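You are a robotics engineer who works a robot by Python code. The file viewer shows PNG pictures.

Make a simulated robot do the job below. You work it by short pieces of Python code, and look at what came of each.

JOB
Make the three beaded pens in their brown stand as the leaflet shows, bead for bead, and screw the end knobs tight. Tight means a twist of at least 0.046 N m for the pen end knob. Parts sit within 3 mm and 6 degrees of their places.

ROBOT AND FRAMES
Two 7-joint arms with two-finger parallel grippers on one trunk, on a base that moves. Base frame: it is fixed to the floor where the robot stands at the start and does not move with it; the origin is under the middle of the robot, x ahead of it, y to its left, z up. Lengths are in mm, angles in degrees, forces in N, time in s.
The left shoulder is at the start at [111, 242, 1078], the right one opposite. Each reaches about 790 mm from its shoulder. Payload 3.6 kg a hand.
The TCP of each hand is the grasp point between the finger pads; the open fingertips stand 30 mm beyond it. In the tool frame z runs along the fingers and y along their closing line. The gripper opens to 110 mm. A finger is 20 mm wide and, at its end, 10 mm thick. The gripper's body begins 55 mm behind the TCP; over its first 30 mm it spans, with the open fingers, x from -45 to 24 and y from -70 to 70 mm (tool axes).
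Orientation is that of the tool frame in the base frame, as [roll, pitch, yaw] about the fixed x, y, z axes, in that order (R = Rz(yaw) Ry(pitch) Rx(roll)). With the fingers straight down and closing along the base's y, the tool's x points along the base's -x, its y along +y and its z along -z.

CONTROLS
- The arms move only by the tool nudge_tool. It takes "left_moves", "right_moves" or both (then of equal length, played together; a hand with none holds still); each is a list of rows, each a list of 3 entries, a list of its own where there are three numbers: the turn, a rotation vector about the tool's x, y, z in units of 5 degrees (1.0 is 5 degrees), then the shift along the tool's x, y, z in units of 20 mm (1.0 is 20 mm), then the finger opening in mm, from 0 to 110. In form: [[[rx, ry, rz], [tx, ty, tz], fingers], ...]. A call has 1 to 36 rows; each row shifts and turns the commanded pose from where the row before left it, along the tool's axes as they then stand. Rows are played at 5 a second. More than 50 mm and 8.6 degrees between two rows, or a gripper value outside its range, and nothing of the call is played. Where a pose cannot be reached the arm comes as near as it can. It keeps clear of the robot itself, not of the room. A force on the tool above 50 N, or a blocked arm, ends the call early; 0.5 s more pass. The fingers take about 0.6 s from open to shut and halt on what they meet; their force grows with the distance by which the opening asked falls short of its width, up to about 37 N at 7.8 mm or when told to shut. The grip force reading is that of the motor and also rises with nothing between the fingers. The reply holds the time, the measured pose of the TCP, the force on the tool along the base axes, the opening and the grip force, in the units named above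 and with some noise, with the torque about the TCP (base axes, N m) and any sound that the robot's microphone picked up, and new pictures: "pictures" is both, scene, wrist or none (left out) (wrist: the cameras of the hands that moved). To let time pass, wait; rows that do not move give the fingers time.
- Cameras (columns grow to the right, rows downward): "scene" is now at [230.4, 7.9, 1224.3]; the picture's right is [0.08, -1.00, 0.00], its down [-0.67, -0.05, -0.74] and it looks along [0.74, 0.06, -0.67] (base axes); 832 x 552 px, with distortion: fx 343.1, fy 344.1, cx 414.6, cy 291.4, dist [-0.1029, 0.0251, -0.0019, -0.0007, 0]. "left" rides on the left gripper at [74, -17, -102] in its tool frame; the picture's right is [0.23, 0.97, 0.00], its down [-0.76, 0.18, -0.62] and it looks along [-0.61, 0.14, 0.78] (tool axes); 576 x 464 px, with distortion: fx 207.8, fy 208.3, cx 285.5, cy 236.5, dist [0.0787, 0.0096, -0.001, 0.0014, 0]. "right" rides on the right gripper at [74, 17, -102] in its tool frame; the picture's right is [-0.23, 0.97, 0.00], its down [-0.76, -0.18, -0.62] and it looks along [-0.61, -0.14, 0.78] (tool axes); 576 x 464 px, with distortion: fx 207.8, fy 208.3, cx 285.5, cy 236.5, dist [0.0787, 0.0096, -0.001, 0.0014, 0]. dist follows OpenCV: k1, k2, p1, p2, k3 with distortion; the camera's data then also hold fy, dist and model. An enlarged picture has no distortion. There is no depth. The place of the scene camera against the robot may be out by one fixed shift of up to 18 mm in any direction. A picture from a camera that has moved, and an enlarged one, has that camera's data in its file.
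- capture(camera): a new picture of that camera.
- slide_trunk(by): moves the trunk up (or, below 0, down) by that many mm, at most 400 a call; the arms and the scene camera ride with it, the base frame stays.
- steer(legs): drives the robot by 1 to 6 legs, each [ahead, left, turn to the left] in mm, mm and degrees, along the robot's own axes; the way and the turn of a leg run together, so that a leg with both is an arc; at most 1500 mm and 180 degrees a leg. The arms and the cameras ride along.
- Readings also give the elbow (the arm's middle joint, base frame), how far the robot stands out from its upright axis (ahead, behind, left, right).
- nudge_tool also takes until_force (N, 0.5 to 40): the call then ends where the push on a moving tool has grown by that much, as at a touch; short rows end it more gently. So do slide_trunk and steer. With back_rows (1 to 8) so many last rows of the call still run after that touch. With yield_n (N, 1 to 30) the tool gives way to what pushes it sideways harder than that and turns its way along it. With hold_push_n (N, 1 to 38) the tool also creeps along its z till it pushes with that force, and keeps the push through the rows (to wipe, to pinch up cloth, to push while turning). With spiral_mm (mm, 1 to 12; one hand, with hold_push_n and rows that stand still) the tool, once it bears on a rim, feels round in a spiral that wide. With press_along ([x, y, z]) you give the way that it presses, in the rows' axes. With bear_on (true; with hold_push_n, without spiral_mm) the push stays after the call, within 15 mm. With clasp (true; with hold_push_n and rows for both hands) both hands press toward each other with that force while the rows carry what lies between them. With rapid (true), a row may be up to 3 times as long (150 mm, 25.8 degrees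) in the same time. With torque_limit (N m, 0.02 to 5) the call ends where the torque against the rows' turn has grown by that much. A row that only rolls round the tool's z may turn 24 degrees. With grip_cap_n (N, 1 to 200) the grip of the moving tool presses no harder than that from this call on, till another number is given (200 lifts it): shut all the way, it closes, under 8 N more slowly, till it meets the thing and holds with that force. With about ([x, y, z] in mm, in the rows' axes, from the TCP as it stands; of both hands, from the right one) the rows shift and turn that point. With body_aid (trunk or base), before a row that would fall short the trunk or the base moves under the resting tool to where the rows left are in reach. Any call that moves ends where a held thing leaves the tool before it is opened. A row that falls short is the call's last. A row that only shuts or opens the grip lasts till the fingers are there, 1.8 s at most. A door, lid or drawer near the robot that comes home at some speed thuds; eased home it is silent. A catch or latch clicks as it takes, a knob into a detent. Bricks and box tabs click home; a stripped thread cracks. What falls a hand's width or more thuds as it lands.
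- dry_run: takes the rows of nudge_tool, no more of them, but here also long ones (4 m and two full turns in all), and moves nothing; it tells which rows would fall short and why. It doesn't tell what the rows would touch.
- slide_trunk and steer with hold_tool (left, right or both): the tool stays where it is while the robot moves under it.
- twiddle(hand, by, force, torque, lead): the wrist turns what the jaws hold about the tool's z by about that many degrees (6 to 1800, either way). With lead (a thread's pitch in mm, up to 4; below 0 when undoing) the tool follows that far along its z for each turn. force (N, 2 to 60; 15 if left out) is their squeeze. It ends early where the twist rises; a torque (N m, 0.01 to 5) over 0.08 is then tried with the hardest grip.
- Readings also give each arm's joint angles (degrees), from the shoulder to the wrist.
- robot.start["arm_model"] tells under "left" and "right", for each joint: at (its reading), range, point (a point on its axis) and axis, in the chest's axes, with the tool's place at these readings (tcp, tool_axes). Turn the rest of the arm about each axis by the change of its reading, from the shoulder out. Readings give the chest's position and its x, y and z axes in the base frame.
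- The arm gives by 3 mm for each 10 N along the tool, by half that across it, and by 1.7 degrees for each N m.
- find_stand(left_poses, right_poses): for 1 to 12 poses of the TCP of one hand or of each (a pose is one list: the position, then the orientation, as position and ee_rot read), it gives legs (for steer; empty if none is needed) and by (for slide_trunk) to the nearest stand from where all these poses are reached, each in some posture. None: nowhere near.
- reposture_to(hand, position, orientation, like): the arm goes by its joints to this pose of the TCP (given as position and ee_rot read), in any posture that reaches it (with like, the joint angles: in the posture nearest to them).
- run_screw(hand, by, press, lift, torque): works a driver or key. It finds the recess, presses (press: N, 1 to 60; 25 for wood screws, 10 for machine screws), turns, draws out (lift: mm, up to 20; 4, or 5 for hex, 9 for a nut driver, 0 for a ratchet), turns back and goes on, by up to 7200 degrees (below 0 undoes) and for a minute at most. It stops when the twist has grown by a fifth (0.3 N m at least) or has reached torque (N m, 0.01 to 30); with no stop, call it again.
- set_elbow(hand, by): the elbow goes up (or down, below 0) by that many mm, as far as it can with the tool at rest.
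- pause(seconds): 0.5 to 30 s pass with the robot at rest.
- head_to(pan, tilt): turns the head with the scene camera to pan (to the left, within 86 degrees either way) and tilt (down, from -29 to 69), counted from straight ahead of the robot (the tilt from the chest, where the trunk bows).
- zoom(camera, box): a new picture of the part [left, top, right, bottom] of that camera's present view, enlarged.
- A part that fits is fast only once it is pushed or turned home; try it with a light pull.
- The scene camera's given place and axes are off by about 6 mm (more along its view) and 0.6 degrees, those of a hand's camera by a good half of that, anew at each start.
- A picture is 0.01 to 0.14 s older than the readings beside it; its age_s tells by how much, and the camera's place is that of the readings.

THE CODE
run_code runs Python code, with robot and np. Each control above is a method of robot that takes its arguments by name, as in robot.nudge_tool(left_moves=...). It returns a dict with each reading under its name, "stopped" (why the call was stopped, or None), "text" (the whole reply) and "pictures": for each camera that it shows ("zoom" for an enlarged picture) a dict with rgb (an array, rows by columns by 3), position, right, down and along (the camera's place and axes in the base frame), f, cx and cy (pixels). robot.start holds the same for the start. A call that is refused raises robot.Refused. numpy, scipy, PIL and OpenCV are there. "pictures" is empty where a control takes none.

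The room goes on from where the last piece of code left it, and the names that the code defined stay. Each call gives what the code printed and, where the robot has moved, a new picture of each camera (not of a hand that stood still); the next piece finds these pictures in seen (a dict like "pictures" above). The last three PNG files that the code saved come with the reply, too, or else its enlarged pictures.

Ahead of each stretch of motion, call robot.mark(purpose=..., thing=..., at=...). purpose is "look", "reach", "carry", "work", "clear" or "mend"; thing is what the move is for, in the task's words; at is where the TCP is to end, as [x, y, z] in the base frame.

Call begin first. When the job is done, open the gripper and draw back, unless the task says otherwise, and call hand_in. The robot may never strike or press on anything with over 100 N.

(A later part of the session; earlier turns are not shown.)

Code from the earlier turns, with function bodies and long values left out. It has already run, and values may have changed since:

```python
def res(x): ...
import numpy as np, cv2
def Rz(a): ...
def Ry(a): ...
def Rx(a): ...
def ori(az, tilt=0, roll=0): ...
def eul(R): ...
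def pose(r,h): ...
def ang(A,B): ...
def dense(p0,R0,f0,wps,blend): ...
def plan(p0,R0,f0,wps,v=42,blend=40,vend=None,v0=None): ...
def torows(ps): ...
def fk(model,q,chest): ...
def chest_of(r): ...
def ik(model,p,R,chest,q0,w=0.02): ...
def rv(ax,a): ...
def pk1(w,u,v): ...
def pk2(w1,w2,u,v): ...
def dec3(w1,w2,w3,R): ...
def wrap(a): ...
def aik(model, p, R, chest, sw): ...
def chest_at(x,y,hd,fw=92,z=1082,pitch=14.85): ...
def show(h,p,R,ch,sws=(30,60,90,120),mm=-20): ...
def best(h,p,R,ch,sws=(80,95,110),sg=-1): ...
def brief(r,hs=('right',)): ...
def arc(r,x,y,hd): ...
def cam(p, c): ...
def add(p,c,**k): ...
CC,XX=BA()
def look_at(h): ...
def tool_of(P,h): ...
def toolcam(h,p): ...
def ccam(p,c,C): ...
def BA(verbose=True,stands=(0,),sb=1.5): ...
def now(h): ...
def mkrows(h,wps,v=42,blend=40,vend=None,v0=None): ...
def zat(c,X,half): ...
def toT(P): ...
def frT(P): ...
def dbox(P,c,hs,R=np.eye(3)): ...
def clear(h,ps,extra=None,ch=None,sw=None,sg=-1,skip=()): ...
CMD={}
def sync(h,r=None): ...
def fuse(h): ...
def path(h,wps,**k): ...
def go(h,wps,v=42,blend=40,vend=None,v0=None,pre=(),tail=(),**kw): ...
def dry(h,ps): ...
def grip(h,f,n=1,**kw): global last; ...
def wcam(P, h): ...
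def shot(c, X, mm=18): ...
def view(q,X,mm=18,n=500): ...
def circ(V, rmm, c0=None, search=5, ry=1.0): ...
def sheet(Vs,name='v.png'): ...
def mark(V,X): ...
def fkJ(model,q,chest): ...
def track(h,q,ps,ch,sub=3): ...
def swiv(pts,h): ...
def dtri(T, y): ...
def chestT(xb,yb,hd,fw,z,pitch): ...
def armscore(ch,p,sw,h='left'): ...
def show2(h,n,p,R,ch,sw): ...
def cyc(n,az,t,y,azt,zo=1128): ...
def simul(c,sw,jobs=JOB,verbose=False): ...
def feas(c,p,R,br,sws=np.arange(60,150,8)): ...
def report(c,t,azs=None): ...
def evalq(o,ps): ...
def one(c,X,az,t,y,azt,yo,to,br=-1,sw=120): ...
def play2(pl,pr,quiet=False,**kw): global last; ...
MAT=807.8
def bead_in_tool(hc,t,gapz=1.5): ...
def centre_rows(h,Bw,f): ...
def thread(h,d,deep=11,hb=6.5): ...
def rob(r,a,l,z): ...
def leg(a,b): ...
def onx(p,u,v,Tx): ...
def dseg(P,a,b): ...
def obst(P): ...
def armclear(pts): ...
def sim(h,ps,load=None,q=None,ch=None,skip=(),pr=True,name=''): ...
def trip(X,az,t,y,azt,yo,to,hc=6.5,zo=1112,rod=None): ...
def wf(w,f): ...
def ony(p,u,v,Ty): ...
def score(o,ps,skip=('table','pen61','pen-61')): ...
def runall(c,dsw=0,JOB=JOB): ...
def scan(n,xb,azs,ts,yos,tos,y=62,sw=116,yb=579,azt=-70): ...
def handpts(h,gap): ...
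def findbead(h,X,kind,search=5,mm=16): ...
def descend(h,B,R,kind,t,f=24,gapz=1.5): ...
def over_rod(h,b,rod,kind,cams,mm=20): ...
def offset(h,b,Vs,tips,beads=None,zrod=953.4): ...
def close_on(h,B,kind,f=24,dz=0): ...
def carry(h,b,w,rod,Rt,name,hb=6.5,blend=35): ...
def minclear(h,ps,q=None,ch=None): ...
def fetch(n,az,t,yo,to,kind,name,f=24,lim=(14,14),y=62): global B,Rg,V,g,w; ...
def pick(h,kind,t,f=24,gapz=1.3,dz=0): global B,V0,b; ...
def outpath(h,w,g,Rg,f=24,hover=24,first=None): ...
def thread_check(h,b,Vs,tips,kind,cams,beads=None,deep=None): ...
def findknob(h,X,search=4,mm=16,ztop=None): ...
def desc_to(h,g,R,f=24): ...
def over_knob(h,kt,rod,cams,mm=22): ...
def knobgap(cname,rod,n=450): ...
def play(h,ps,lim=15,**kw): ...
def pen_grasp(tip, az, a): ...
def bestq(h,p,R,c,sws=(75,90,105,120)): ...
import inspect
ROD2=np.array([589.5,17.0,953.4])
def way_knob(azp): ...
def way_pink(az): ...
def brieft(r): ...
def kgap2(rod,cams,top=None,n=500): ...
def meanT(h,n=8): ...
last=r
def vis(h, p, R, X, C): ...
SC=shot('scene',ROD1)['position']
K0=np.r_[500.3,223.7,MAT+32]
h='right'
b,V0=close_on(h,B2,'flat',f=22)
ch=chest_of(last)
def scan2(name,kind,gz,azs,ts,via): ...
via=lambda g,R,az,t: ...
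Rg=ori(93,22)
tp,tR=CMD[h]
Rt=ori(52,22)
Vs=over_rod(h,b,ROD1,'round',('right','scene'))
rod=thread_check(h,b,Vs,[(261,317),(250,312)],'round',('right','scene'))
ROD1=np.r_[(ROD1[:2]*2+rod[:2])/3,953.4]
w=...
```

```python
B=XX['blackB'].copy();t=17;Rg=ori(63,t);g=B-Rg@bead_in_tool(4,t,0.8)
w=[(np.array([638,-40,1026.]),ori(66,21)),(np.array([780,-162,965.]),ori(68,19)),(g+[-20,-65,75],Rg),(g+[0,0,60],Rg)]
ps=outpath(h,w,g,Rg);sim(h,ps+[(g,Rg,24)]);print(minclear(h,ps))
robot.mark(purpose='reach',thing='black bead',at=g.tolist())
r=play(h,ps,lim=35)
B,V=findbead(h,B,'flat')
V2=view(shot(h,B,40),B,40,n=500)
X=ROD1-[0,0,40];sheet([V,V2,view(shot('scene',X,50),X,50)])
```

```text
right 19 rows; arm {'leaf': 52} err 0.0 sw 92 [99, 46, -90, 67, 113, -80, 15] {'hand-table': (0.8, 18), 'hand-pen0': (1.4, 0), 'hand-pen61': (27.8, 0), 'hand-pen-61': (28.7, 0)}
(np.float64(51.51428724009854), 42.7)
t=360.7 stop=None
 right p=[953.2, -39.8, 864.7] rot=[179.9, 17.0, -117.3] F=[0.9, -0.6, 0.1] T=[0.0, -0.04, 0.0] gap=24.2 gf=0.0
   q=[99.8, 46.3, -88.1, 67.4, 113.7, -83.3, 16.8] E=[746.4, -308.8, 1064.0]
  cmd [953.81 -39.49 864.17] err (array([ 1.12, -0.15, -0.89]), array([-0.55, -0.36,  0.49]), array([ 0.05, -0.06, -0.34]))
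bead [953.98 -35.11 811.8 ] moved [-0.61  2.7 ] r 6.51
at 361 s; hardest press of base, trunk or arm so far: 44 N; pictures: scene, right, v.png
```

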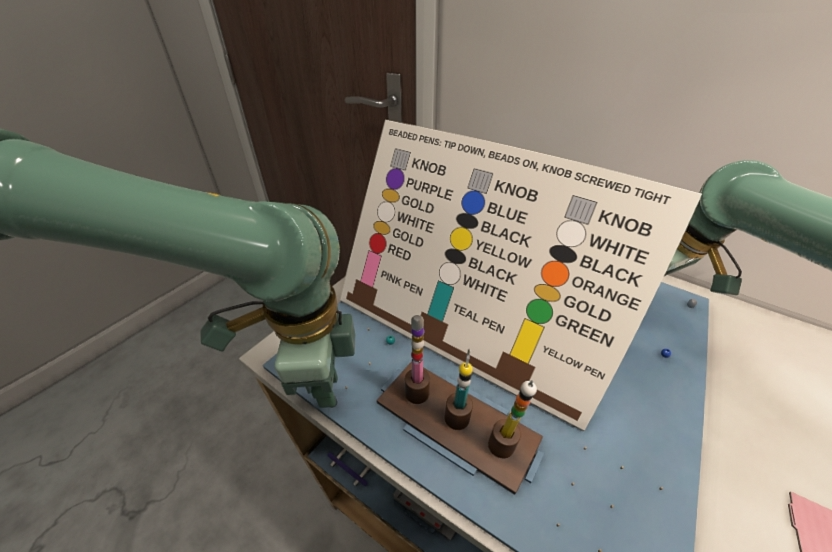

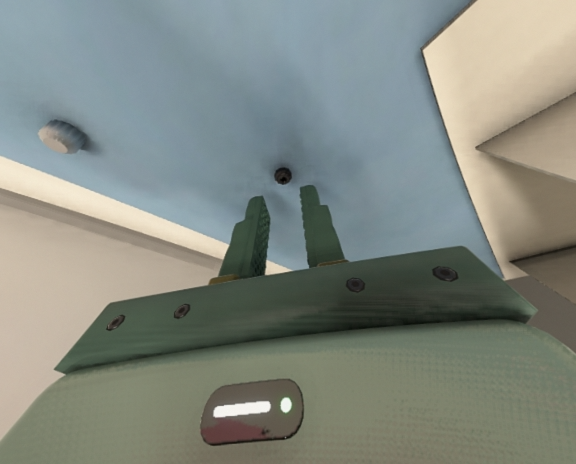

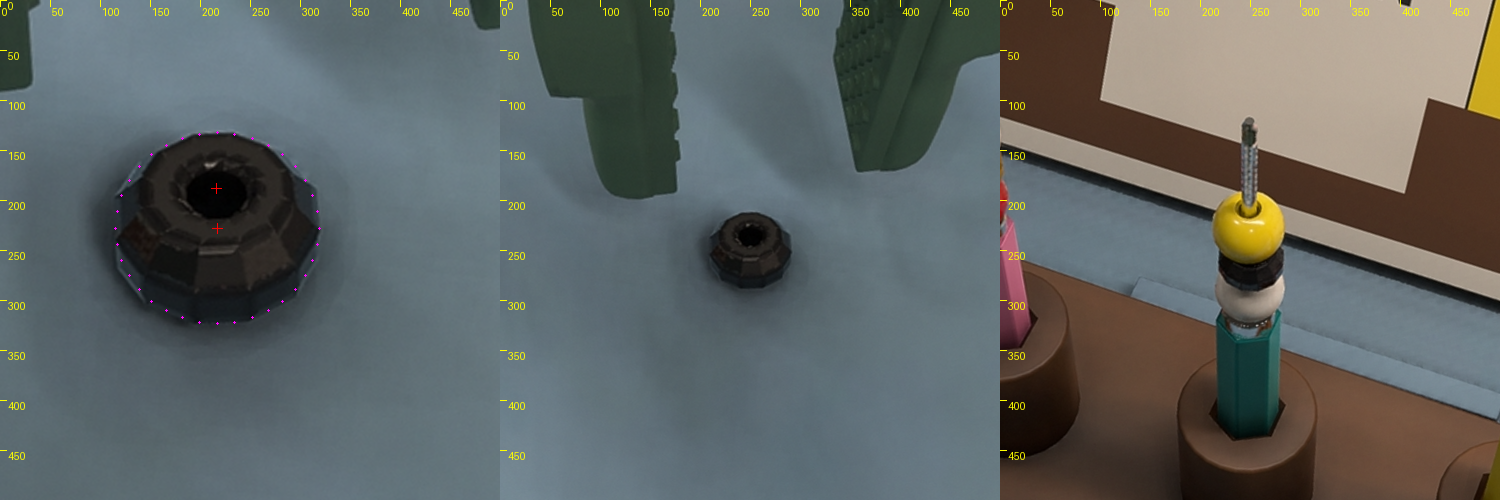

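```python
K2,VK=findknob(h,XX['knob2'],search=6);XX['knob2']=K2.copy()
pick(h,'flat',t,f=22,gapz=0.8)
tp,tR=CMD[h];Rt=ori(55,t)
w=[(np.array([636,-35,1030.]),ori(62,t+3)),(np.array([780,-162,965.]),ori(68,t+2)),(tp+[-20,-65,75],Rg),(tp+[0,0,55],Rg)]
carry(h,b,w,ROD1,Rt,'black bead',hb=4)
Vs=over_rod(h,b,ROD1,'flat',('right','scene'));sheet([VK]+Vs)
```

```text
knob top [1026.99 -135.55  821.8 ] moved [-2.16 -0.68] r 4.04
t=362.4 stop=None
 right p=[953.8, -37.3, 841.0] rot=[179.9, 16.9, -117.2] F=[0.3, -0.7, -0.5] T=[-0.03, 0.01, -0.01] gap=22.4 gf=0.0
   q=[97.2, 45.3, -88.0, 66.2, 111.8, -80.5, 15.4] E=[742.6, -308.8, 1050.8]
  cmd [953.2  -36.81 840.31] err (array([-0.1 , -0.07,  0.18]), array([ 0.65, -0.56,  0.79]), array([ 0.03,  0.13, -0.15]))
bead [953.79 -35.71 811.8 ] moved [-0.18 -0.6 ] r 6.60
off [ 7.14 -0.04 27.63] gap 13.1 gf 10.1 F [-0.1, -0.2, -0.3]
bead [953.64 -35.53 811.8 ] moved [-0.15  0.18] r 6.73
in tool [ 6.97  0.24 27.75]
 right 18 rows; arm {'leaf': 51} err 0.0 sw 103 [127, 24, -92, 121, 124, -98, 107] {'load-pen0': (7.2, 17), 'hand-pen0': (10.9, 17), 'load-table': (15.0, 0), 'hand-table': (18.7, 0), 'load-pen-61': (35.5, 14), 'hand-pen-61': (36.3, 14), 'hand-pen61': (38.2, 17)}
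t=367.2 stop=None
 right p=[583.0, 79.6, 998.3] rot=[179.9, 17.1, -125.0] F=[-0.1, 0.0, 0.1] T=[0.0, -0.02, 0.0] gap=13.0 gf=14.0
   q=[127.8, 24.1, -93.9, 120.5, 123.6, -96.0, 105.9] E=[715.6, -204.2, 1198.1]
  cmd [583.94  79.61 997.59] err (array([-0.86,  1.7 ,  0.35]), array([-1.14,  0.18,  0.82]), array([ 0.13, -0.06,  0.01]))
right bead px [249.55 177.04  87.06]
scene bead px [231.81 176.51  84.03]
at 367 s; hardest press of base, trunk or arm so far: 44 N; pictures: scene, right, v.png
```

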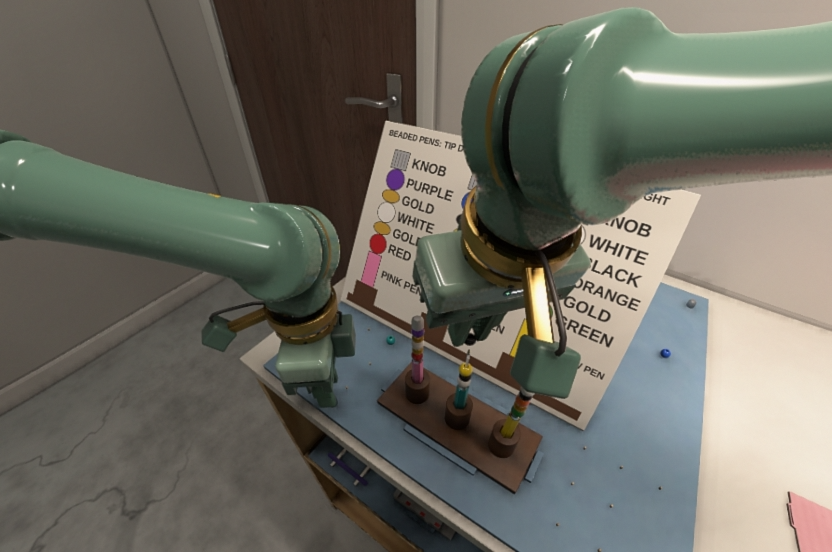

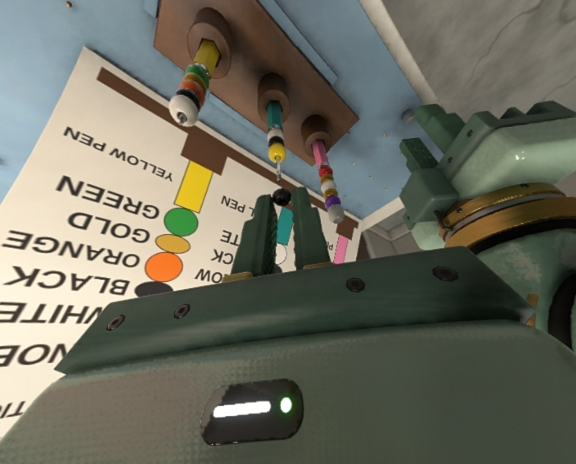

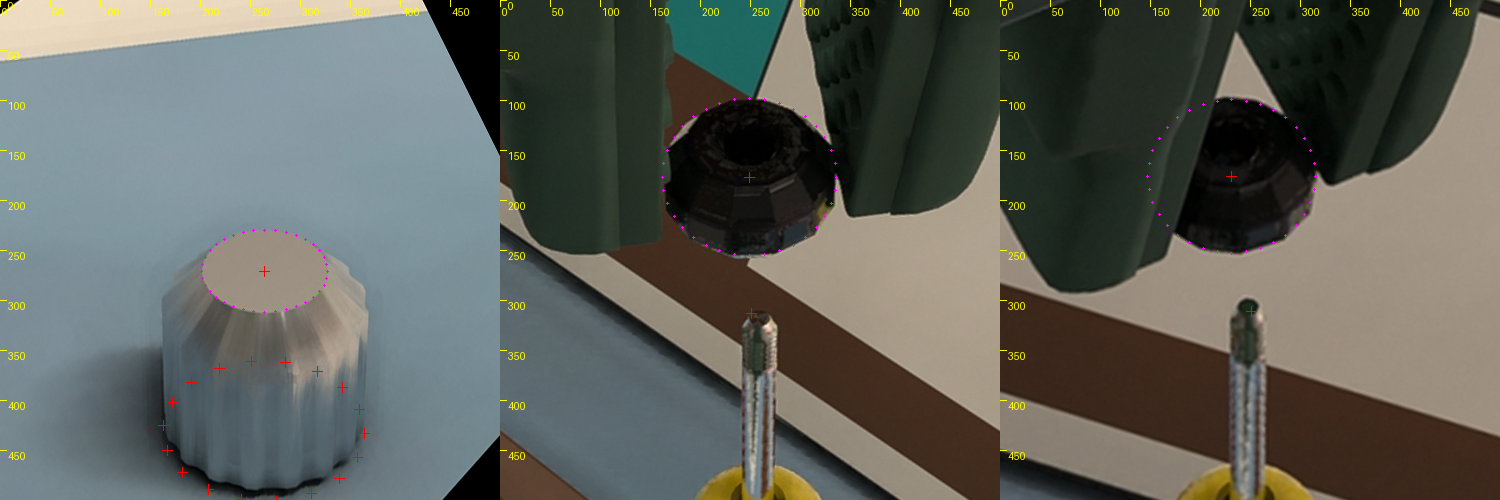

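```python
rod=thread_check(h,b,Vs,[(260,318),(248,306)],'flat',('right','scene'))
```

```text
d [ -0.31  -1.56 -15.1 ] res [ 0.02 -0.09  0.    0.09] hand only [ -0.12  -1.34 -15.62] rod [584.27  79.4  953.92]
t=369.0 stop=None
 right p=[584.4, 78.4, 973.4] rot=[179.9, 17.1, -125.0] F=[-0.3, -0.1, 0.2] T=[0.0, 0.0, 0.02] gap=13.0 gf=14.4
   q=[125.0, 24.2, -95.6, 122.3, 118.9, -94.4, 107.0] E=[719.3, -202.6, 1183.5]
  cmd [583.69  78.21 973.44] err (array([-0.16,  1.24, -0.51]), array([ 0.77,  0.34, -0.1 ]), array([-0.02, -0.06,  0.03]))
at 369 s; hardest press of base, trunk or arm so far: 44 N; pictures: scene, right, v.png
```

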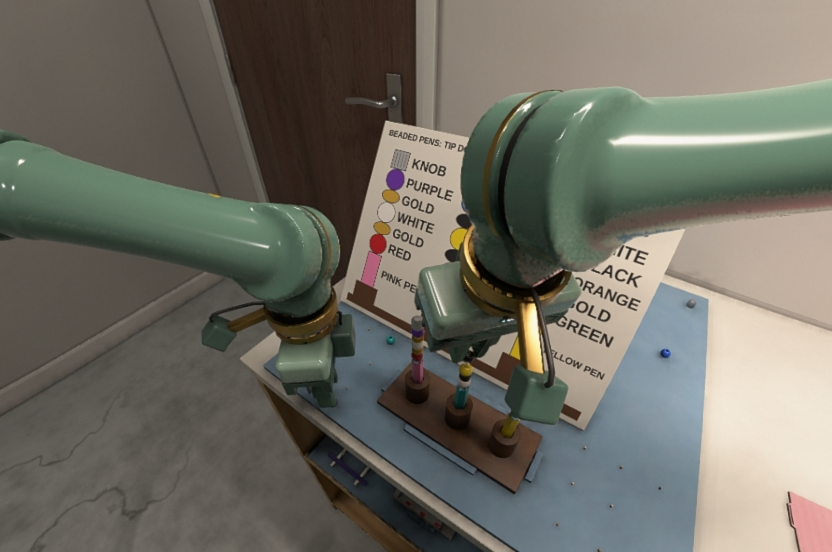

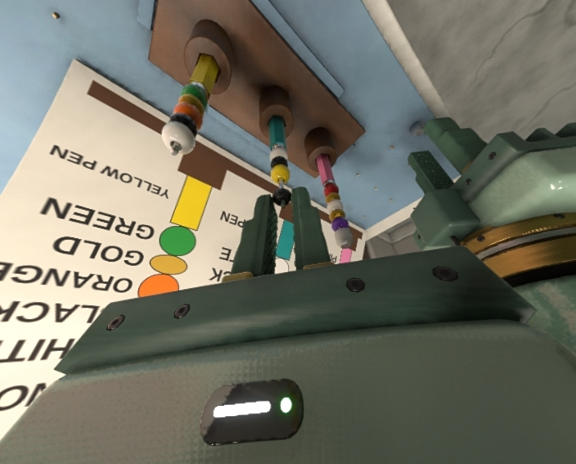

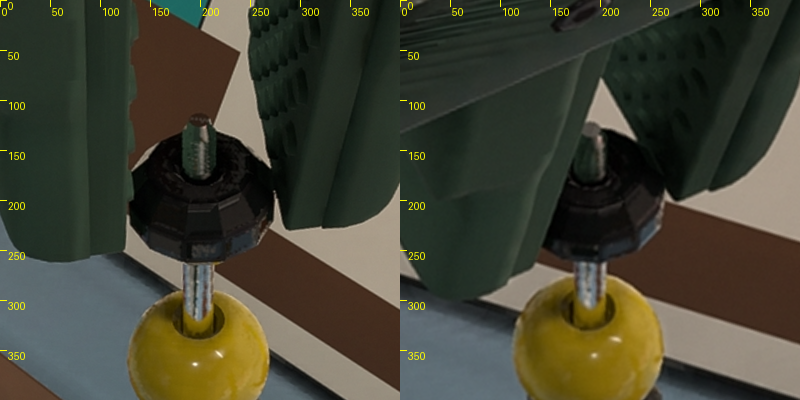

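```python
ROD1=np.r_[(ROD1[:2]*2+rod[:2])/3,953.4]
Bb,_=findbead('scene',XX['blue'],'round');XX['blue']=Bb
for az,t in((60,14),(70,14),(80,14),(70,18),(85,18)):
    R=ori(az,t);g=XX['blue']-R@bead_in_tool(6.5,t,1.8)
    w=[(np.array([638,-40,1026.]),ori(az,t+2)),(np.array([780,-150,965.]),ori(az,t+2)),(g+[0,-3,60],R)]
    ps=outpath(h,w,g,R)+[(g,R,24)]
    o=track(h,last[h+'_joint angles'],ps,ch,sub=1);c=clear(h,ps[4:],None,skip=('table',))
    a=[min(armclear(x[1]).values()) for x in o]
    print(az,t,len(ps),'q',np.round(o[-1][0]),'err %.1f arm %.0f at %d'%(max(x[2] for x in o),min(a),np.argmin(a)),{k:(round(v[0]),v[1]) for k,v in c.items() if v[0]<45})
```

```text
bead [ 870.28 -116.4   814.3 ] moved [-2.19 -0.11] r 7.14
60 14 17 q [100.  65. -94.  99. 108. -81.  32.] err 0.0 arm 58 at 13 {'hand-leaf': (35, 8), 'hand-pen-61': (36, 0), 'hand-pen0': (45, 0)}
70 14 17 q [ 97.  65. -90.  97. 110. -82.  20.] err 0.0 arm 63 at 13 {'hand-pen-61': (36, 0), 'hand-leaf': (38, 4), 'hand-pen0': (45, 0)}
80 14 17 q [ 94.  65. -86.  95. 113. -85.   9.] err 0.0 arm 67 at 13 {'hand-pen-61': (36, 0), 'hand-leaf': (36, 4), 'hand-pen0': (45, 0)}
70 18 17 q [ 96.  68. -90.  99. 108. -77.  18.] err 0.0 arm 76 at 13 {'hand-pen-61': (36, 0), 'hand-leaf': (37, 4), 'hand-pen0': (45, 0)}
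85 18 18 q [ 91.  67. -83.  95. 115. -81.  -1.] err 0.0 arm 83 at 14 {'hand-leaf': (34, 5), 'hand-pen-61': (36, 1), 'hand-pen0': (41, 0)}
at 369 s; hardest press of base, trunk or arm so far: 44 N; pictures: 1007_zoom.png
```

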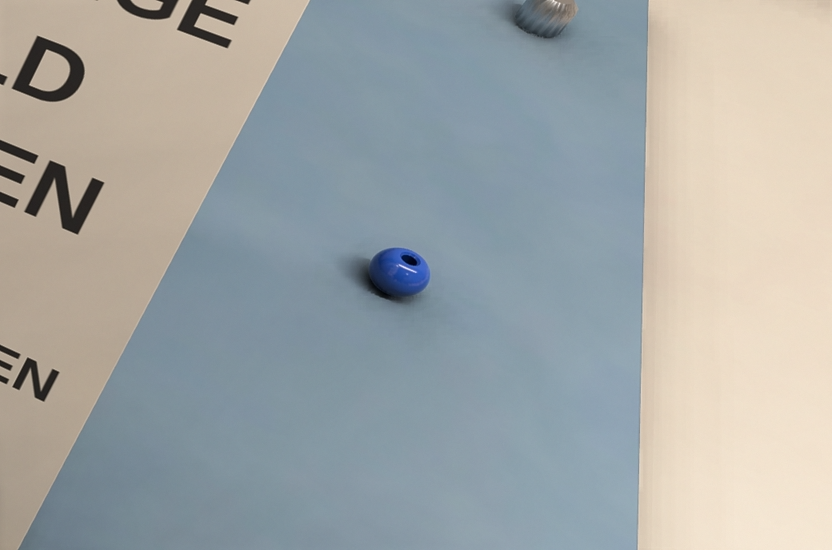

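```python
B=XX['blue']+[1,0,0];t=13;Rg=ori(62,t);g=B-Rg@bead_in_tool(6.5,t,1.6)
w=[(np.array([638,-40,1028.]),ori(62,t+3)),(np.array([780,-152,965.]),ori(64,t+3)),(g+[0,-3,60],Rg)]
ps=outpath(h,w,g,Rg);sim(h,ps+[(g,Rg,24)]);print(minclear(h,ps))
robot.mark(purpose='reach',thing='blue bead',at=g.tolist())
r=play(h,ps,lim=35)
B,V=findbead(h,B,'round')
V2=view(shot(h,B,40),B,40,n=500)
X=ROD1-[0,0,40];sheet([V,V2,view(shot('scene',X,50),X,50)])
```

```text
right 16 rows; arm {'leaf': 57} err 0.0 sw 94 [99, 65, -94, 98, 109, -82, 30] {'hand-table': (1.6, 15), 'hand-pen0': (2.0, 0), 'hand-pen61': (27.9, 0), 'hand-pen-61': (32.6, 0), 'hand-leaf': (37.9, 11)}
(np.float64(56.95524811551445), 37.9)
t=372.7 stop=None
 right p=[869.2, -119.0, 865.5] rot=[-179.9, 13.0, -117.9] F=[-0.7, 0.0, 0.0] T=[0.02, 0.0, -0.03] gap=24.1 gf=0.0
   q=[101.0, 65.6, -90.4, 98.7, 112.0, -87.5, 32.0] E=[714.7, -416.0, 1068.2]
  cmd [ 870.41 -117.88  865.01] err (array([0.23, 0.68, 0.69]), array([-1.32, -1.17,  0.62]), array([ 0.12, -0.04,  0.03]))
bead [ 871.11 -117.17  814.3 ] moved [-0.17 -0.78] r 7.15
at 373 s; hardest press of base, trunk or arm so far: 44 N; pictures: scene, right, v.png
```

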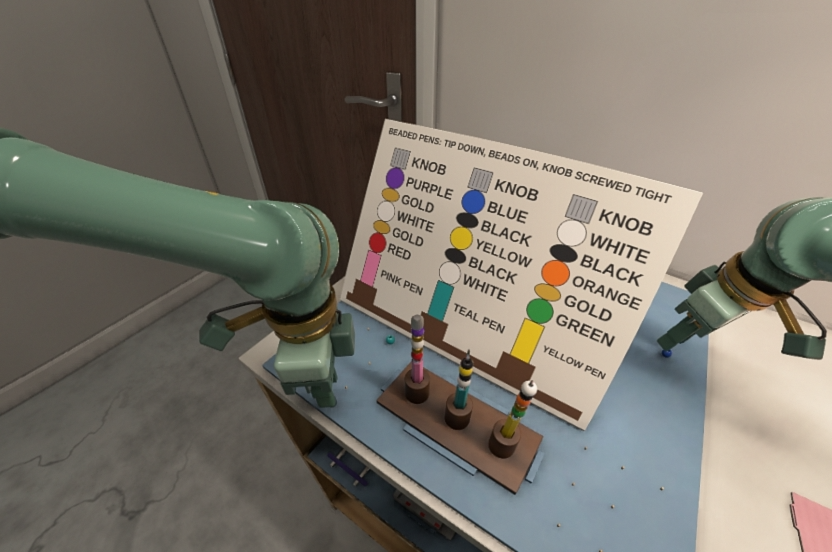

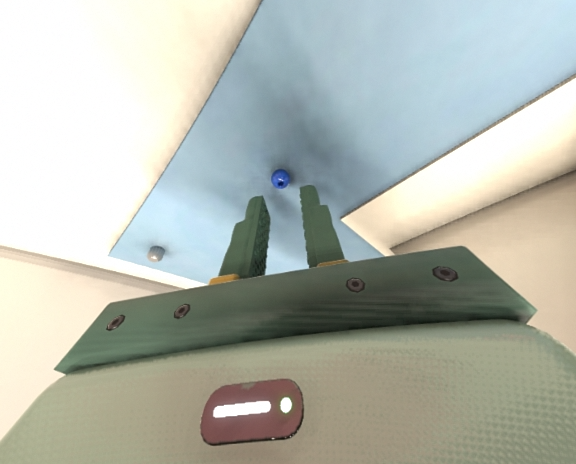

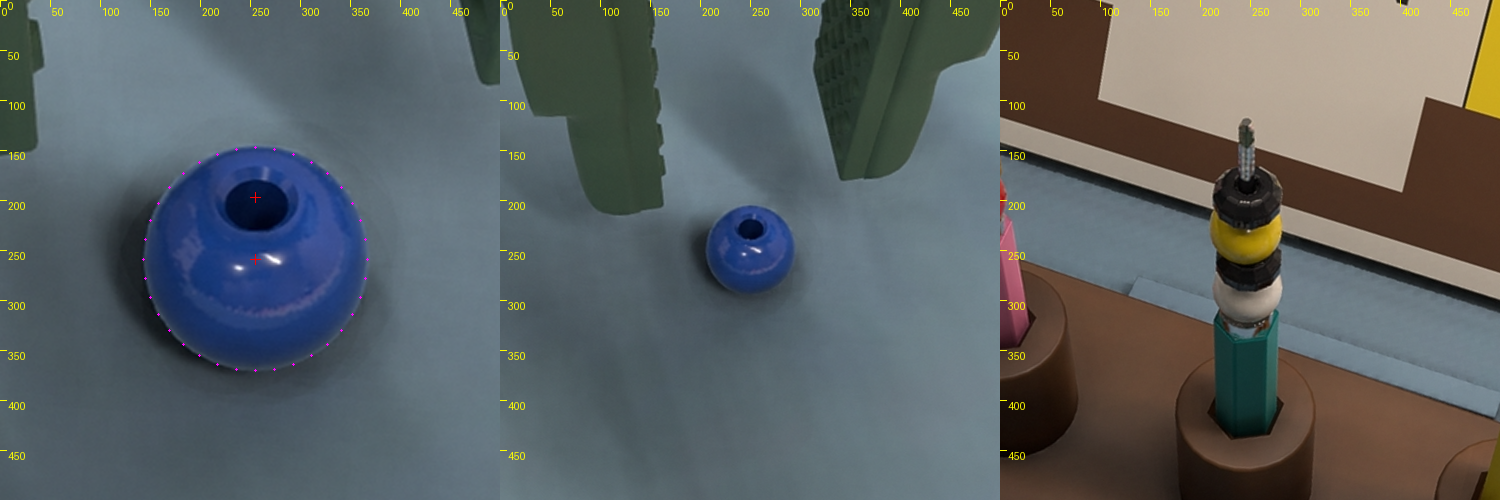

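```python
pick(h,'round',t,f=22,gapz=1.6)
tp,tR=CMD[h];Rt=ori(56,t)
w=[(np.array([636,-35,1030.]),ori(60,t+2)),(np.array([780,-152,965.]),ori(64,t+3)),(tp+[0,-3,60],Rg)]
carry(h,b,w,ROD1,Rt,'blue bead')
Vs=over_rod(h,b,ROD1,'round',('right','scene'));sheet([V0]+Vs)
```

```text
t=374.5 stop=None
 right p=[871.3, -119.8, 841.7] rot=[180.0, 12.9, -117.9] F=[-0.1, 0.3, -0.4] T=[-0.01, -0.02, 0.02] gap=22.7 gf=0.1
   q=[97.9, 65.1, -90.6, 97.8, 109.1, -84.0, 30.3] E=[716.1, -411.8, 1059.4]
  cmd [ 870.53 -118.72  841.06] err (array([0.86, 0.1 , 0.98]), array([ 0.95, -1.19,  0.82]), array([-0.09,  0.17, -0.02]))
bead [ 870.44 -117.34  814.3 ] moved [-0.67 -0.16] r 7.17
off [ 4.86  0.72 26.34] gap 13.4 gf 8.8 F [0.1, 0.4, -0.4]
bead [ 870.78 -116.95  814.3 ] moved [0.34 0.38] r 7.13
in tool [ 4.39  0.01 26.54]
 right 15 rows; arm {'leaf': 60} err 0.0 sw 103 [127, 24, -92, 118, 129, -100, 104] {'load-pen0': (9.6, 14), 'hand-pen0': (11.8, 14), 'load-table': (17.3, 0), 'hand-table': (19.5, 0), 'hand-pen-61': (35.8, 11), 'load-pen-61': (36.7, 11), 'hand-leaf': (38.3, 2), 'hand-pen61': (39.7, 14)}
t=378.8 stop=None
 right p=[584.1, 78.2, 997.3] rot=[180.0, 13.1, -123.9] F=[0.2, -0.2, 0.2] T=[-0.02, -0.01, -0.02] gap=13.3 gf=14.9
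   q=[127.9, 23.6, -93.5, 117.9, 128.7, -97.7, 102.8] E=[713.5, -203.3, 1195.8]
  cmd [583.61  78.84 998.02] err (array([-1.05,  0.23, -1.33]), array([ 0.43, -0.69, -0.95]), array([ 0.14, -0.08,  0.11]))
right bead px [251.19 177.5   92.32]
scene bead px [241.13 174.06  88.81]
at 379 s; hardest press of base, trunk or arm so far: 44 N; pictures: scene, right, v.png
```

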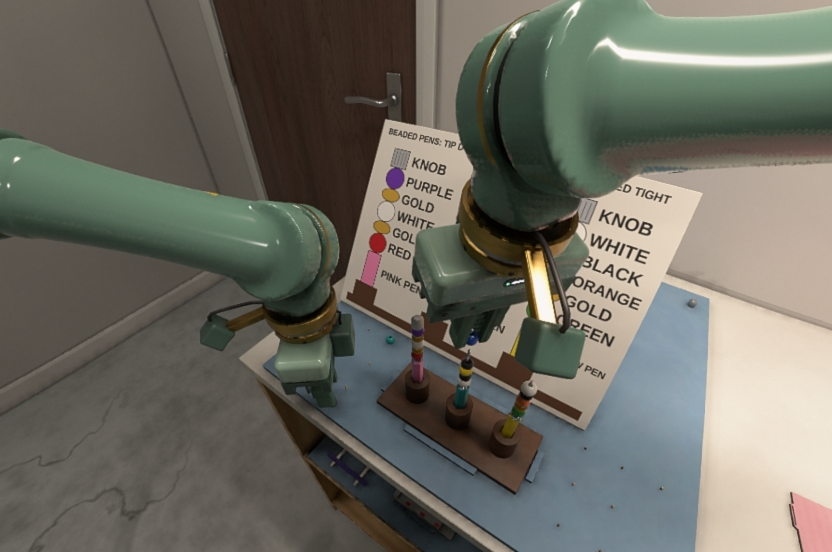

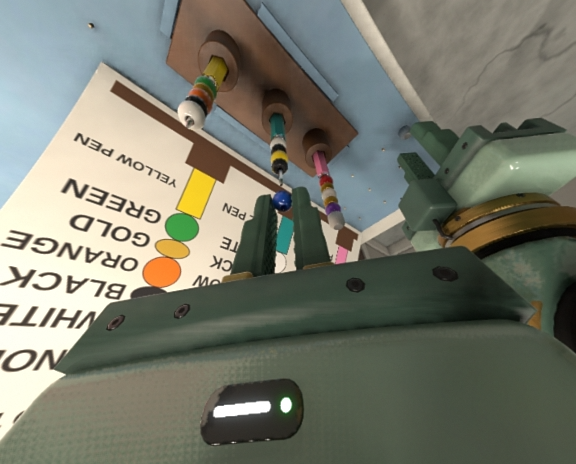

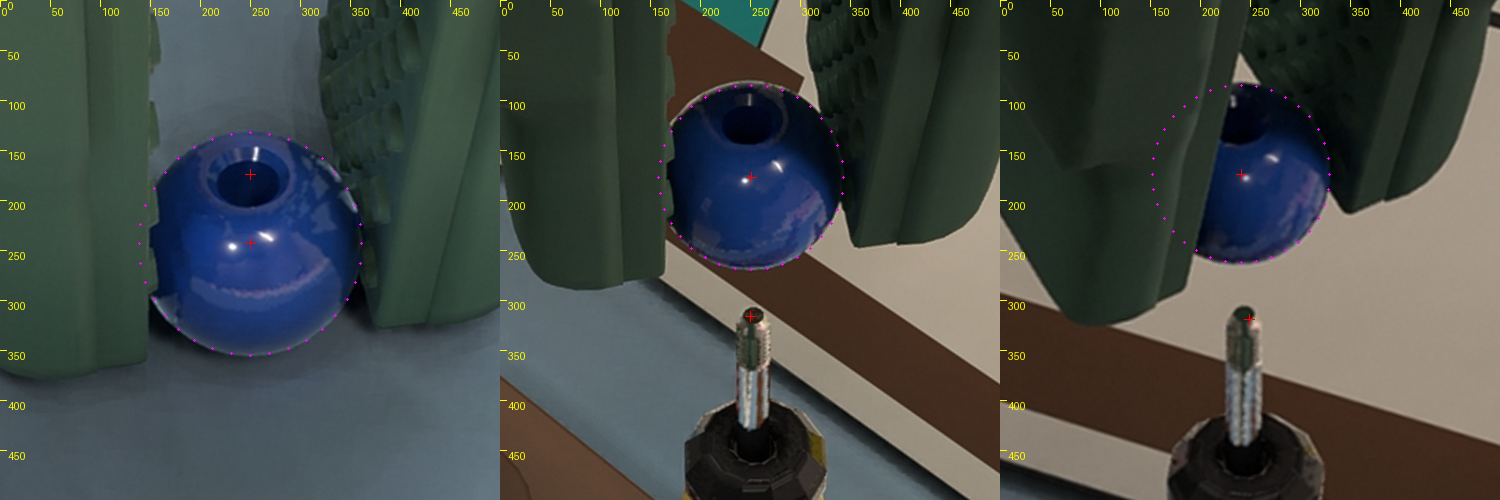

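```python
rod=thread_check(h,b,Vs,[(253,315),(244,313)],'round',('right','scene'),beads=[(251,175.5),(241.5,173.5)],deep=9.5)
```

```text
d [  0.06  -0.18 -17.36] res [-0.   -0.05  0.01  0.05] hand only [  0.24  -0.01 -17.77] rod [584.62  80.08 953.82]
t=380.7 stop=None
 right p=[583.3, 77.5, 972.0] rot=[180.0, 13.1, -123.9] F=[-0.4, -0.2, -0.6] T=[0.0, 0.01, -0.01] gap=13.3 gf=14.5
   q=[124.8, 23.5, -95.3, 119.5, 123.7, -95.7, 103.7] E=[717.2, -197.1, 1179.4]
  cmd [583.66  78.53 971.11] err (array([ 0.22, -0.19, -1.37]), array([-0.38, -1.16,  0.84]), array([-0.04, -0.03,  0.07]))
at 381 s; hardest press of base, trunk or arm so far: 44 N; pictures: scene, right, v.png
```

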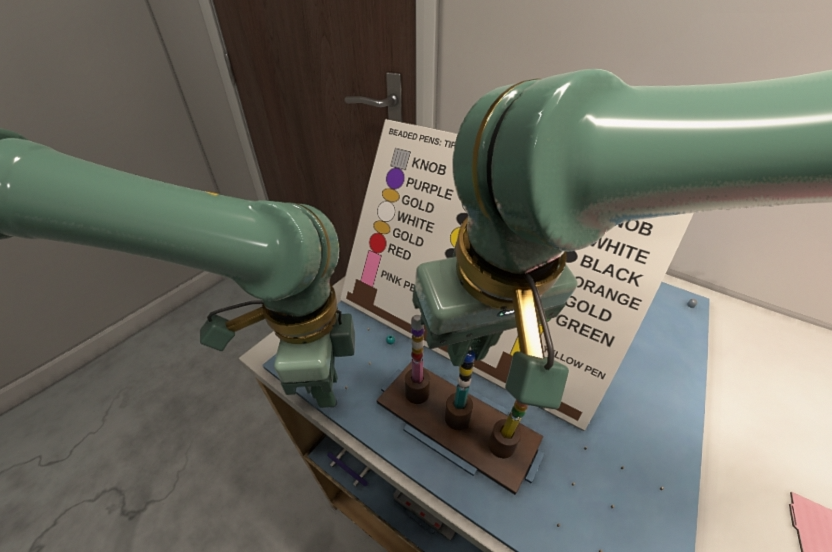

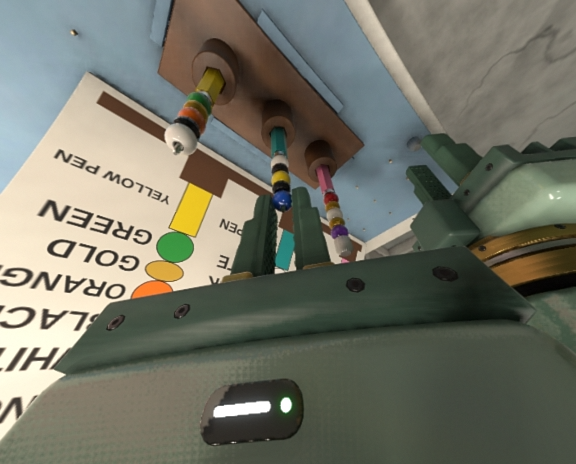

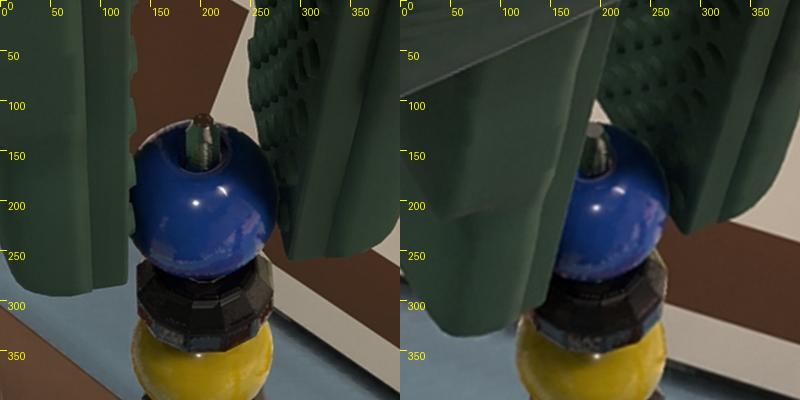

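```python
ROD1=np.r_[(ROD1[:2]*2+rod[:2])/3,953.4];print(ROD1)
g2=np.r_[XX['knob2'][:2],MAT+32];ch=chest_of(last)
def toK2(az,zh):
    R=ori(az,0)
    w=[(np.array([638,-42,1028.]),ori(58,14)),(np.array([780,-170,985.]),ori((58+az)/2,12)),(g2+[-60,-15,zh+35],ori(az,4)),(g2+[0,0,zh],R)]
    tp,tR=CMD['right']
    return [(tp,tR,0)]+plan(tp,tR,24,[(tp+[0,0,45],tR,24)]+wf(w,24),blend=35),R
for az in(-20,0,20,45,70):
    ps,R=toK2(az,30);ps2=ps+[(g2+[0,0,z],R,24) for z in(20,10,0)]
    o=track('right',last['right_joint angles'],ps2,ch,sub=1)
    a=[min(armclear(x[1]).values()) for x in o];c=clear('right',ps2[4:],None,skip=('table',))
    print(az,len(ps),[round(float(x[2]),1) for x in o[-5:]],np.round(o[-1][0]),np.round(o[-4][0]),'arm %.0f'%min(a),{k:(round(v[0]),v[1]) for k,v in c.items() if v[0]<45})
    print('   ',dry('right',ps2))
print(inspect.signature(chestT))
```

```text
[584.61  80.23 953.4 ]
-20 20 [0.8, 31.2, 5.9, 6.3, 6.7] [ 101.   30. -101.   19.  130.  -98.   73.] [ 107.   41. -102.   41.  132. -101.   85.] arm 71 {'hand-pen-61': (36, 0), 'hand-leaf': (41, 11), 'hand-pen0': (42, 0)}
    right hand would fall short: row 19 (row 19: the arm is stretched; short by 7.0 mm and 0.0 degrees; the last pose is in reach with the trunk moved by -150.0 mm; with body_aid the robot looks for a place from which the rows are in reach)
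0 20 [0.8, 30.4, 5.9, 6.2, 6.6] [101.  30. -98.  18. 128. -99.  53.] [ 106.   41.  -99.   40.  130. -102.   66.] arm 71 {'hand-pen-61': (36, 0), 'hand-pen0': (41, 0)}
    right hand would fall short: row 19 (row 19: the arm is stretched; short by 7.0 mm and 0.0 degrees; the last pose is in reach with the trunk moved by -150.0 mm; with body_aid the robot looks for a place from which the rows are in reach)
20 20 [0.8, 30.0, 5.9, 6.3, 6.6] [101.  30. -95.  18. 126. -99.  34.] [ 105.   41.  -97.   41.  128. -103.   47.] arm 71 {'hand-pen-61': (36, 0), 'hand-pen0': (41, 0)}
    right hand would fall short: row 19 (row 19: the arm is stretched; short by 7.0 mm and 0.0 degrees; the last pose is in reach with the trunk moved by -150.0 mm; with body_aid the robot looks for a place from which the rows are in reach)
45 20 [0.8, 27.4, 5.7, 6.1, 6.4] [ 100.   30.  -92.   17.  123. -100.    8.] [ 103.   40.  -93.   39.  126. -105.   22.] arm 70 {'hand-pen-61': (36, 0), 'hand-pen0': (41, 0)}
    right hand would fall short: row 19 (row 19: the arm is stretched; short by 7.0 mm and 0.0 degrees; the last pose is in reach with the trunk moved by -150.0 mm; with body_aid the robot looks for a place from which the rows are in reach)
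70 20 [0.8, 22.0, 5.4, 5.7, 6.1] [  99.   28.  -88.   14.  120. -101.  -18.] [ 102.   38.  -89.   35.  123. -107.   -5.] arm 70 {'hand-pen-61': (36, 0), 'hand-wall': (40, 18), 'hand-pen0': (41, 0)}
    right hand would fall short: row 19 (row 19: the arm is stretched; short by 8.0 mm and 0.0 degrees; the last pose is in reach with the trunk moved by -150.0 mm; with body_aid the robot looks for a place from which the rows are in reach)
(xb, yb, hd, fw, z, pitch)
at 381 s; hardest press of base, trunk or arm so far: 44 N; pictures: scene
```

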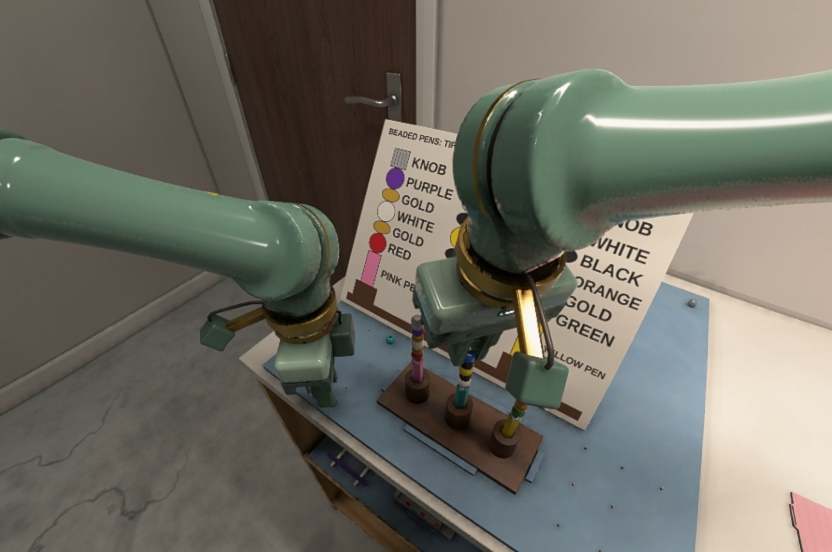

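```python
def toK2(az,t,zh):
    R=ori(az,t);kc=np.r_[XX['knob2'][:2],MAT+7.5];g=kc-R@[0,0,25.3]
    w=[(np.array([638,-42,1028.]),ori(56,14)),(np.array([780,-170,985.]),ori((56+az)/2,12)),(g+[-50,-13,zh+38],ori(az,t+1)),(g+[0,0,zh+14],R),(g+[0,0,zh],R)]
    tp,tR=CMD['right']
    return [(tp,tR,0)]+plan(tp,tR,24,[(tp+[0,0,45],tR,24)]+wf(w,24),blend=35),R,g
for az,t in((20,6),(25,8),(30,9)):
    ps,R,g=toK2(az,t,24);ps2=ps+[(g+[0,0,z],R,24) for z in(16,8,0)]
    o=track('right',last['right_joint angles'],ps2,ch,sub=1)
    a=[min(armclear(x[1]).values()) for x in o];c=clear('right',ps2[4:],None)
    print(az,t,len(ps),[round(float(x[2]),1) for x in o[-6:]],np.round(o[-1][0]),np.round(o[-4][0]),'arm %.0f'%min(a),{k:(round(v[0],1),v[1]) for k,v in c.items() if v[0]<45})
    print('   ',dry('right',ps2))
qR=o[-1][0]
for az in(-15,0,45,55,65):
    R=ori(az,0);p=ROD1+[0,0,40];print(az,vis('left',p,R,ROD1+[0,0,22],SC),vis('left',p,R,ROD1,SC),vis('right',ROD2+[0,0,40],ori(az,8),ROD2,SC),vis('right',ROD2+[0,0,40],ori(az,8),ROD2+[0,0,22],SC))
K1,V=findknob('left',K0);gl=np.r_[K1[:2],MAT+32];Rk=CMD['left'][1]
Rt=ori(55,0);th=ROD1+[0,0,40]
p2=plan(gl,Rk,0,[(gl+[0,0,70],ori(-40,0),0),(np.array([505,170,1000.]),ori(0,0),0),(np.array([555,100,1025.]),ori(42,0),0),(th+[0,0,16],Rt,0),(th,Rt,0)],blend=35,vend=6)
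sim('left',p2,[np.array([0,0,32.])]);q=track('left',last['left_joint angles'],p2,ch)[-1][0]
o=track('left',q,[(th-[0,0,12],ori(55-a,0),0) for a in range(0,321,20)],ch,sub=1)
for x in o[::3]:print('    ',np.round(x[0]),'%.1f'%x[2],np.round(x[1][3]),round(min(armclear(x[1]).values())))
```

```text
20 6 20 [0.1, 0.2, 0.0, 0.0, 0.0, 0.0] [101.  37. -96.  33. 122. -93.  38.] [104.  38. -96.  34. 123. -96.  40.] arm 81 {'hand-table': (1.8, 18), 'hand-pen-61': (36.0, 0), 'hand-pen0': (41.8, 0)}
    every row is in reach
25 8 20 [0.1, 0.1, 0.0, 0.0, 0.0, 0.0] [101.  41. -95.  39. 119. -90.  35.] [104.  41. -95.  40. 121. -93.  37.] arm 88 {'hand-table': (1.5, 18), 'hand-pen-61': (36.0, 0), 'hand-pen0': (41.8, 0)}
    every row is in reach
30 9 20 [0.1, 0.1, 0.0, 0.0, 0.0, 0.0] [101.  42. -94.  41. 119. -88.  30.] [103.  43. -94.  42. 120. -92.  32.] arm 90 {'hand-table': (1.3, 18), 'hand-pen-61': (36.0, 0), 'hand-pen0': (41.8, 0)}
    every row is in reach
-15 (np.float64(20.8), np.float64(25.8)) (np.float64(29.4), np.float64(31.9)) (np.float64(26.2), np.float64(35.3)) (np.float64(16.7), np.float64(31.7))
0 (np.float64(26.7), np.float64(7.4)) (np.float64(36.7), np.float64(11.4)) (np.float64(29.5), np.float64(12.9)) (np.float64(19.4), np.float64(11.6))
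45 (np.float64(28.2), np.float64(31.0)) (np.float64(38.6), np.float64(34.3)) (np.float64(20.7), np.float64(19.7)) (np.float64(12.1), np.float64(14.6))
55 (np.float64(25.4), np.float64(44.2)) (np.float64(35.2), np.float64(49.1)) (np.float64(14.4), np.float64(30.9)) (np.float64(6.9), np.float64(26.1))
65 (np.float64(21.3), np.float64(54.5)) (np.float64(30.0), np.float64(61.0)) (np.float64(6.3), np.float64(42.6)) (np.float64(0.4), np.float64(38.3))
knob top [499.93 222.55 821.8 ] moved [-0.37 -1.15] r 4.02
 left 16 rows; arm {} err 0.0 sw 146 [153, -2, -124, 97, 162, -72, 109] {'load-pen0': (6.4, 15), 'hand-pen0': (8.4, 15), 'load-table': (18.9, 0), 'hand-table': (20.9, 0), 'hand-pen61': (39.6, 9)}
     [ 148.   -0. -120.   97.  156.  -75.   95.] 0.0 [ 365.  233. 1282.] 186
     [ 135.    5. -106.   97.  146.  -89.   50.] 0.0 [ 380.  275. 1232.] 186
     [ 123.    7.  -93.   97.  141. -105.    2.] 0.0 [ 393.  297. 1178.] 186
     [ 112.    7.  -81.   97.  141. -122.  -46.] 0.0 [ 405.  303. 1124.] 186
     [ 102.    4.  -70.   97.  145. -141.  -92.] 0.0 [ 415.  294. 1075.] 186
     [  95.    1.  -63.   97.  156. -163. -135.] 0.0 [ 421.  280. 1040.] 181
at 381 s; hardest press of base, trunk or arm so far: 44 N; pictures: scene, 1054_zoom.png
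```

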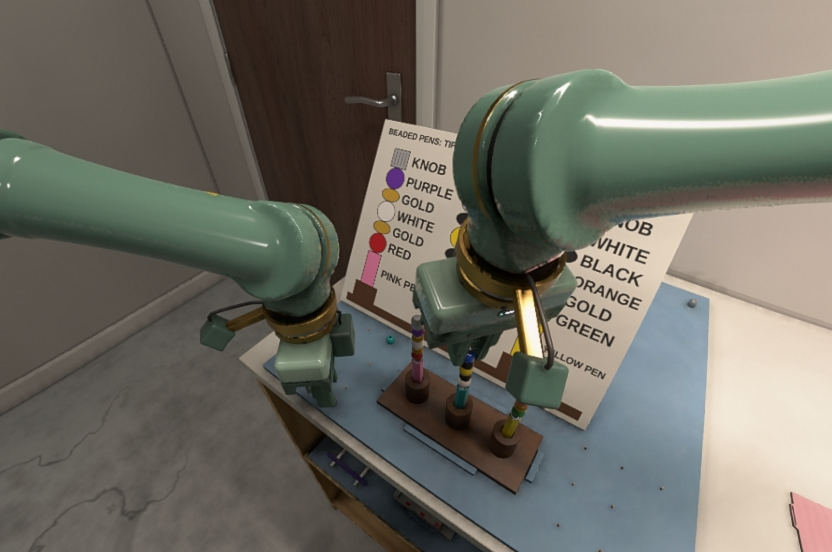

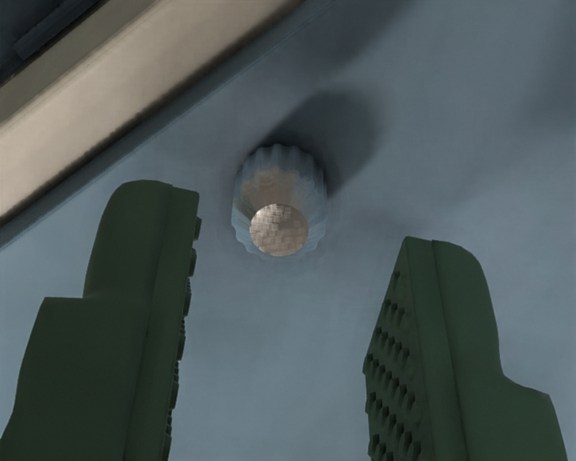

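```python
pr,Rg2,g2=toK2(20,6,24)
p0,R0=CMD['left']
pl=[(p0,R0,24)]*12+[(gl+[0,0,z]+(p0-gl)*[1,1,0]*max(0,(z-12)/14),Rk,f) for z,f in((22,24),(17,23),(12,23),(7.5,22),(4,22),(1.5,22),(0.3,22),(0.3,22))]
robot.mark(purpose='reach',thing='end knobs',at=g2.tolist())
r=play2(pl,pr)
K1,V1=findknob('left',K1,search=3);K2,V2=findknob('right',XX['knob2'])
tp,tR=CMD['left'];print('left off',tR.T@(K1-tp))
X=ROD1-[0,0,40];sheet([V1,V2,view(shot('scene',X,50),X,50)])
```

```text
left cmd [500.02 222.36 840.36] err [-0.43 -0.39  0.08] [ 0.97 -0.75  1.5 ]
right cmd [1024.65 -136.43  864.58] err [1.22 0.52 0.81] [ 0.2  -0.35  0.34]
t=385.3 stop=None
 left p=[500.9, 221.8, 841.6] rot=[179.9, -0.2, 134.8] F=[0.5, -0.5, -0.1] T=[0.02, -0.01, -0.02] gap=22.5 gf=0.1
   q=[121.0, 32.4, -117.8, 117.6, 116.4, -79.7, 23.7] E=[293.3, 391.7, 1143.2]
 right p=[1024.7, -136.8, 864.8] rot=[-179.9, 5.9, -159.8] F=[0.2, 0.1, -0.1] T=[-0.03, -0.01, -0.02] gap=24.0 gf=0.1
   q=[104.0, 38.8, -95.1, 35.8, 122.2, -96.5, 40.9] E=[745.1, -270.3, 1072.2]
knob top [499.42 222.66 821.8 ] moved [-0.51  0.11] r 4.06
knob top [1027.21 -135.93  821.8 ] moved [ 0.23 -0.39] r 4.05
left off [ 0.6  -0.24 18.56]
at 385 s; hardest press of base, trunk or arm so far: 44 N; pictures: scene, right, left, v.png
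```

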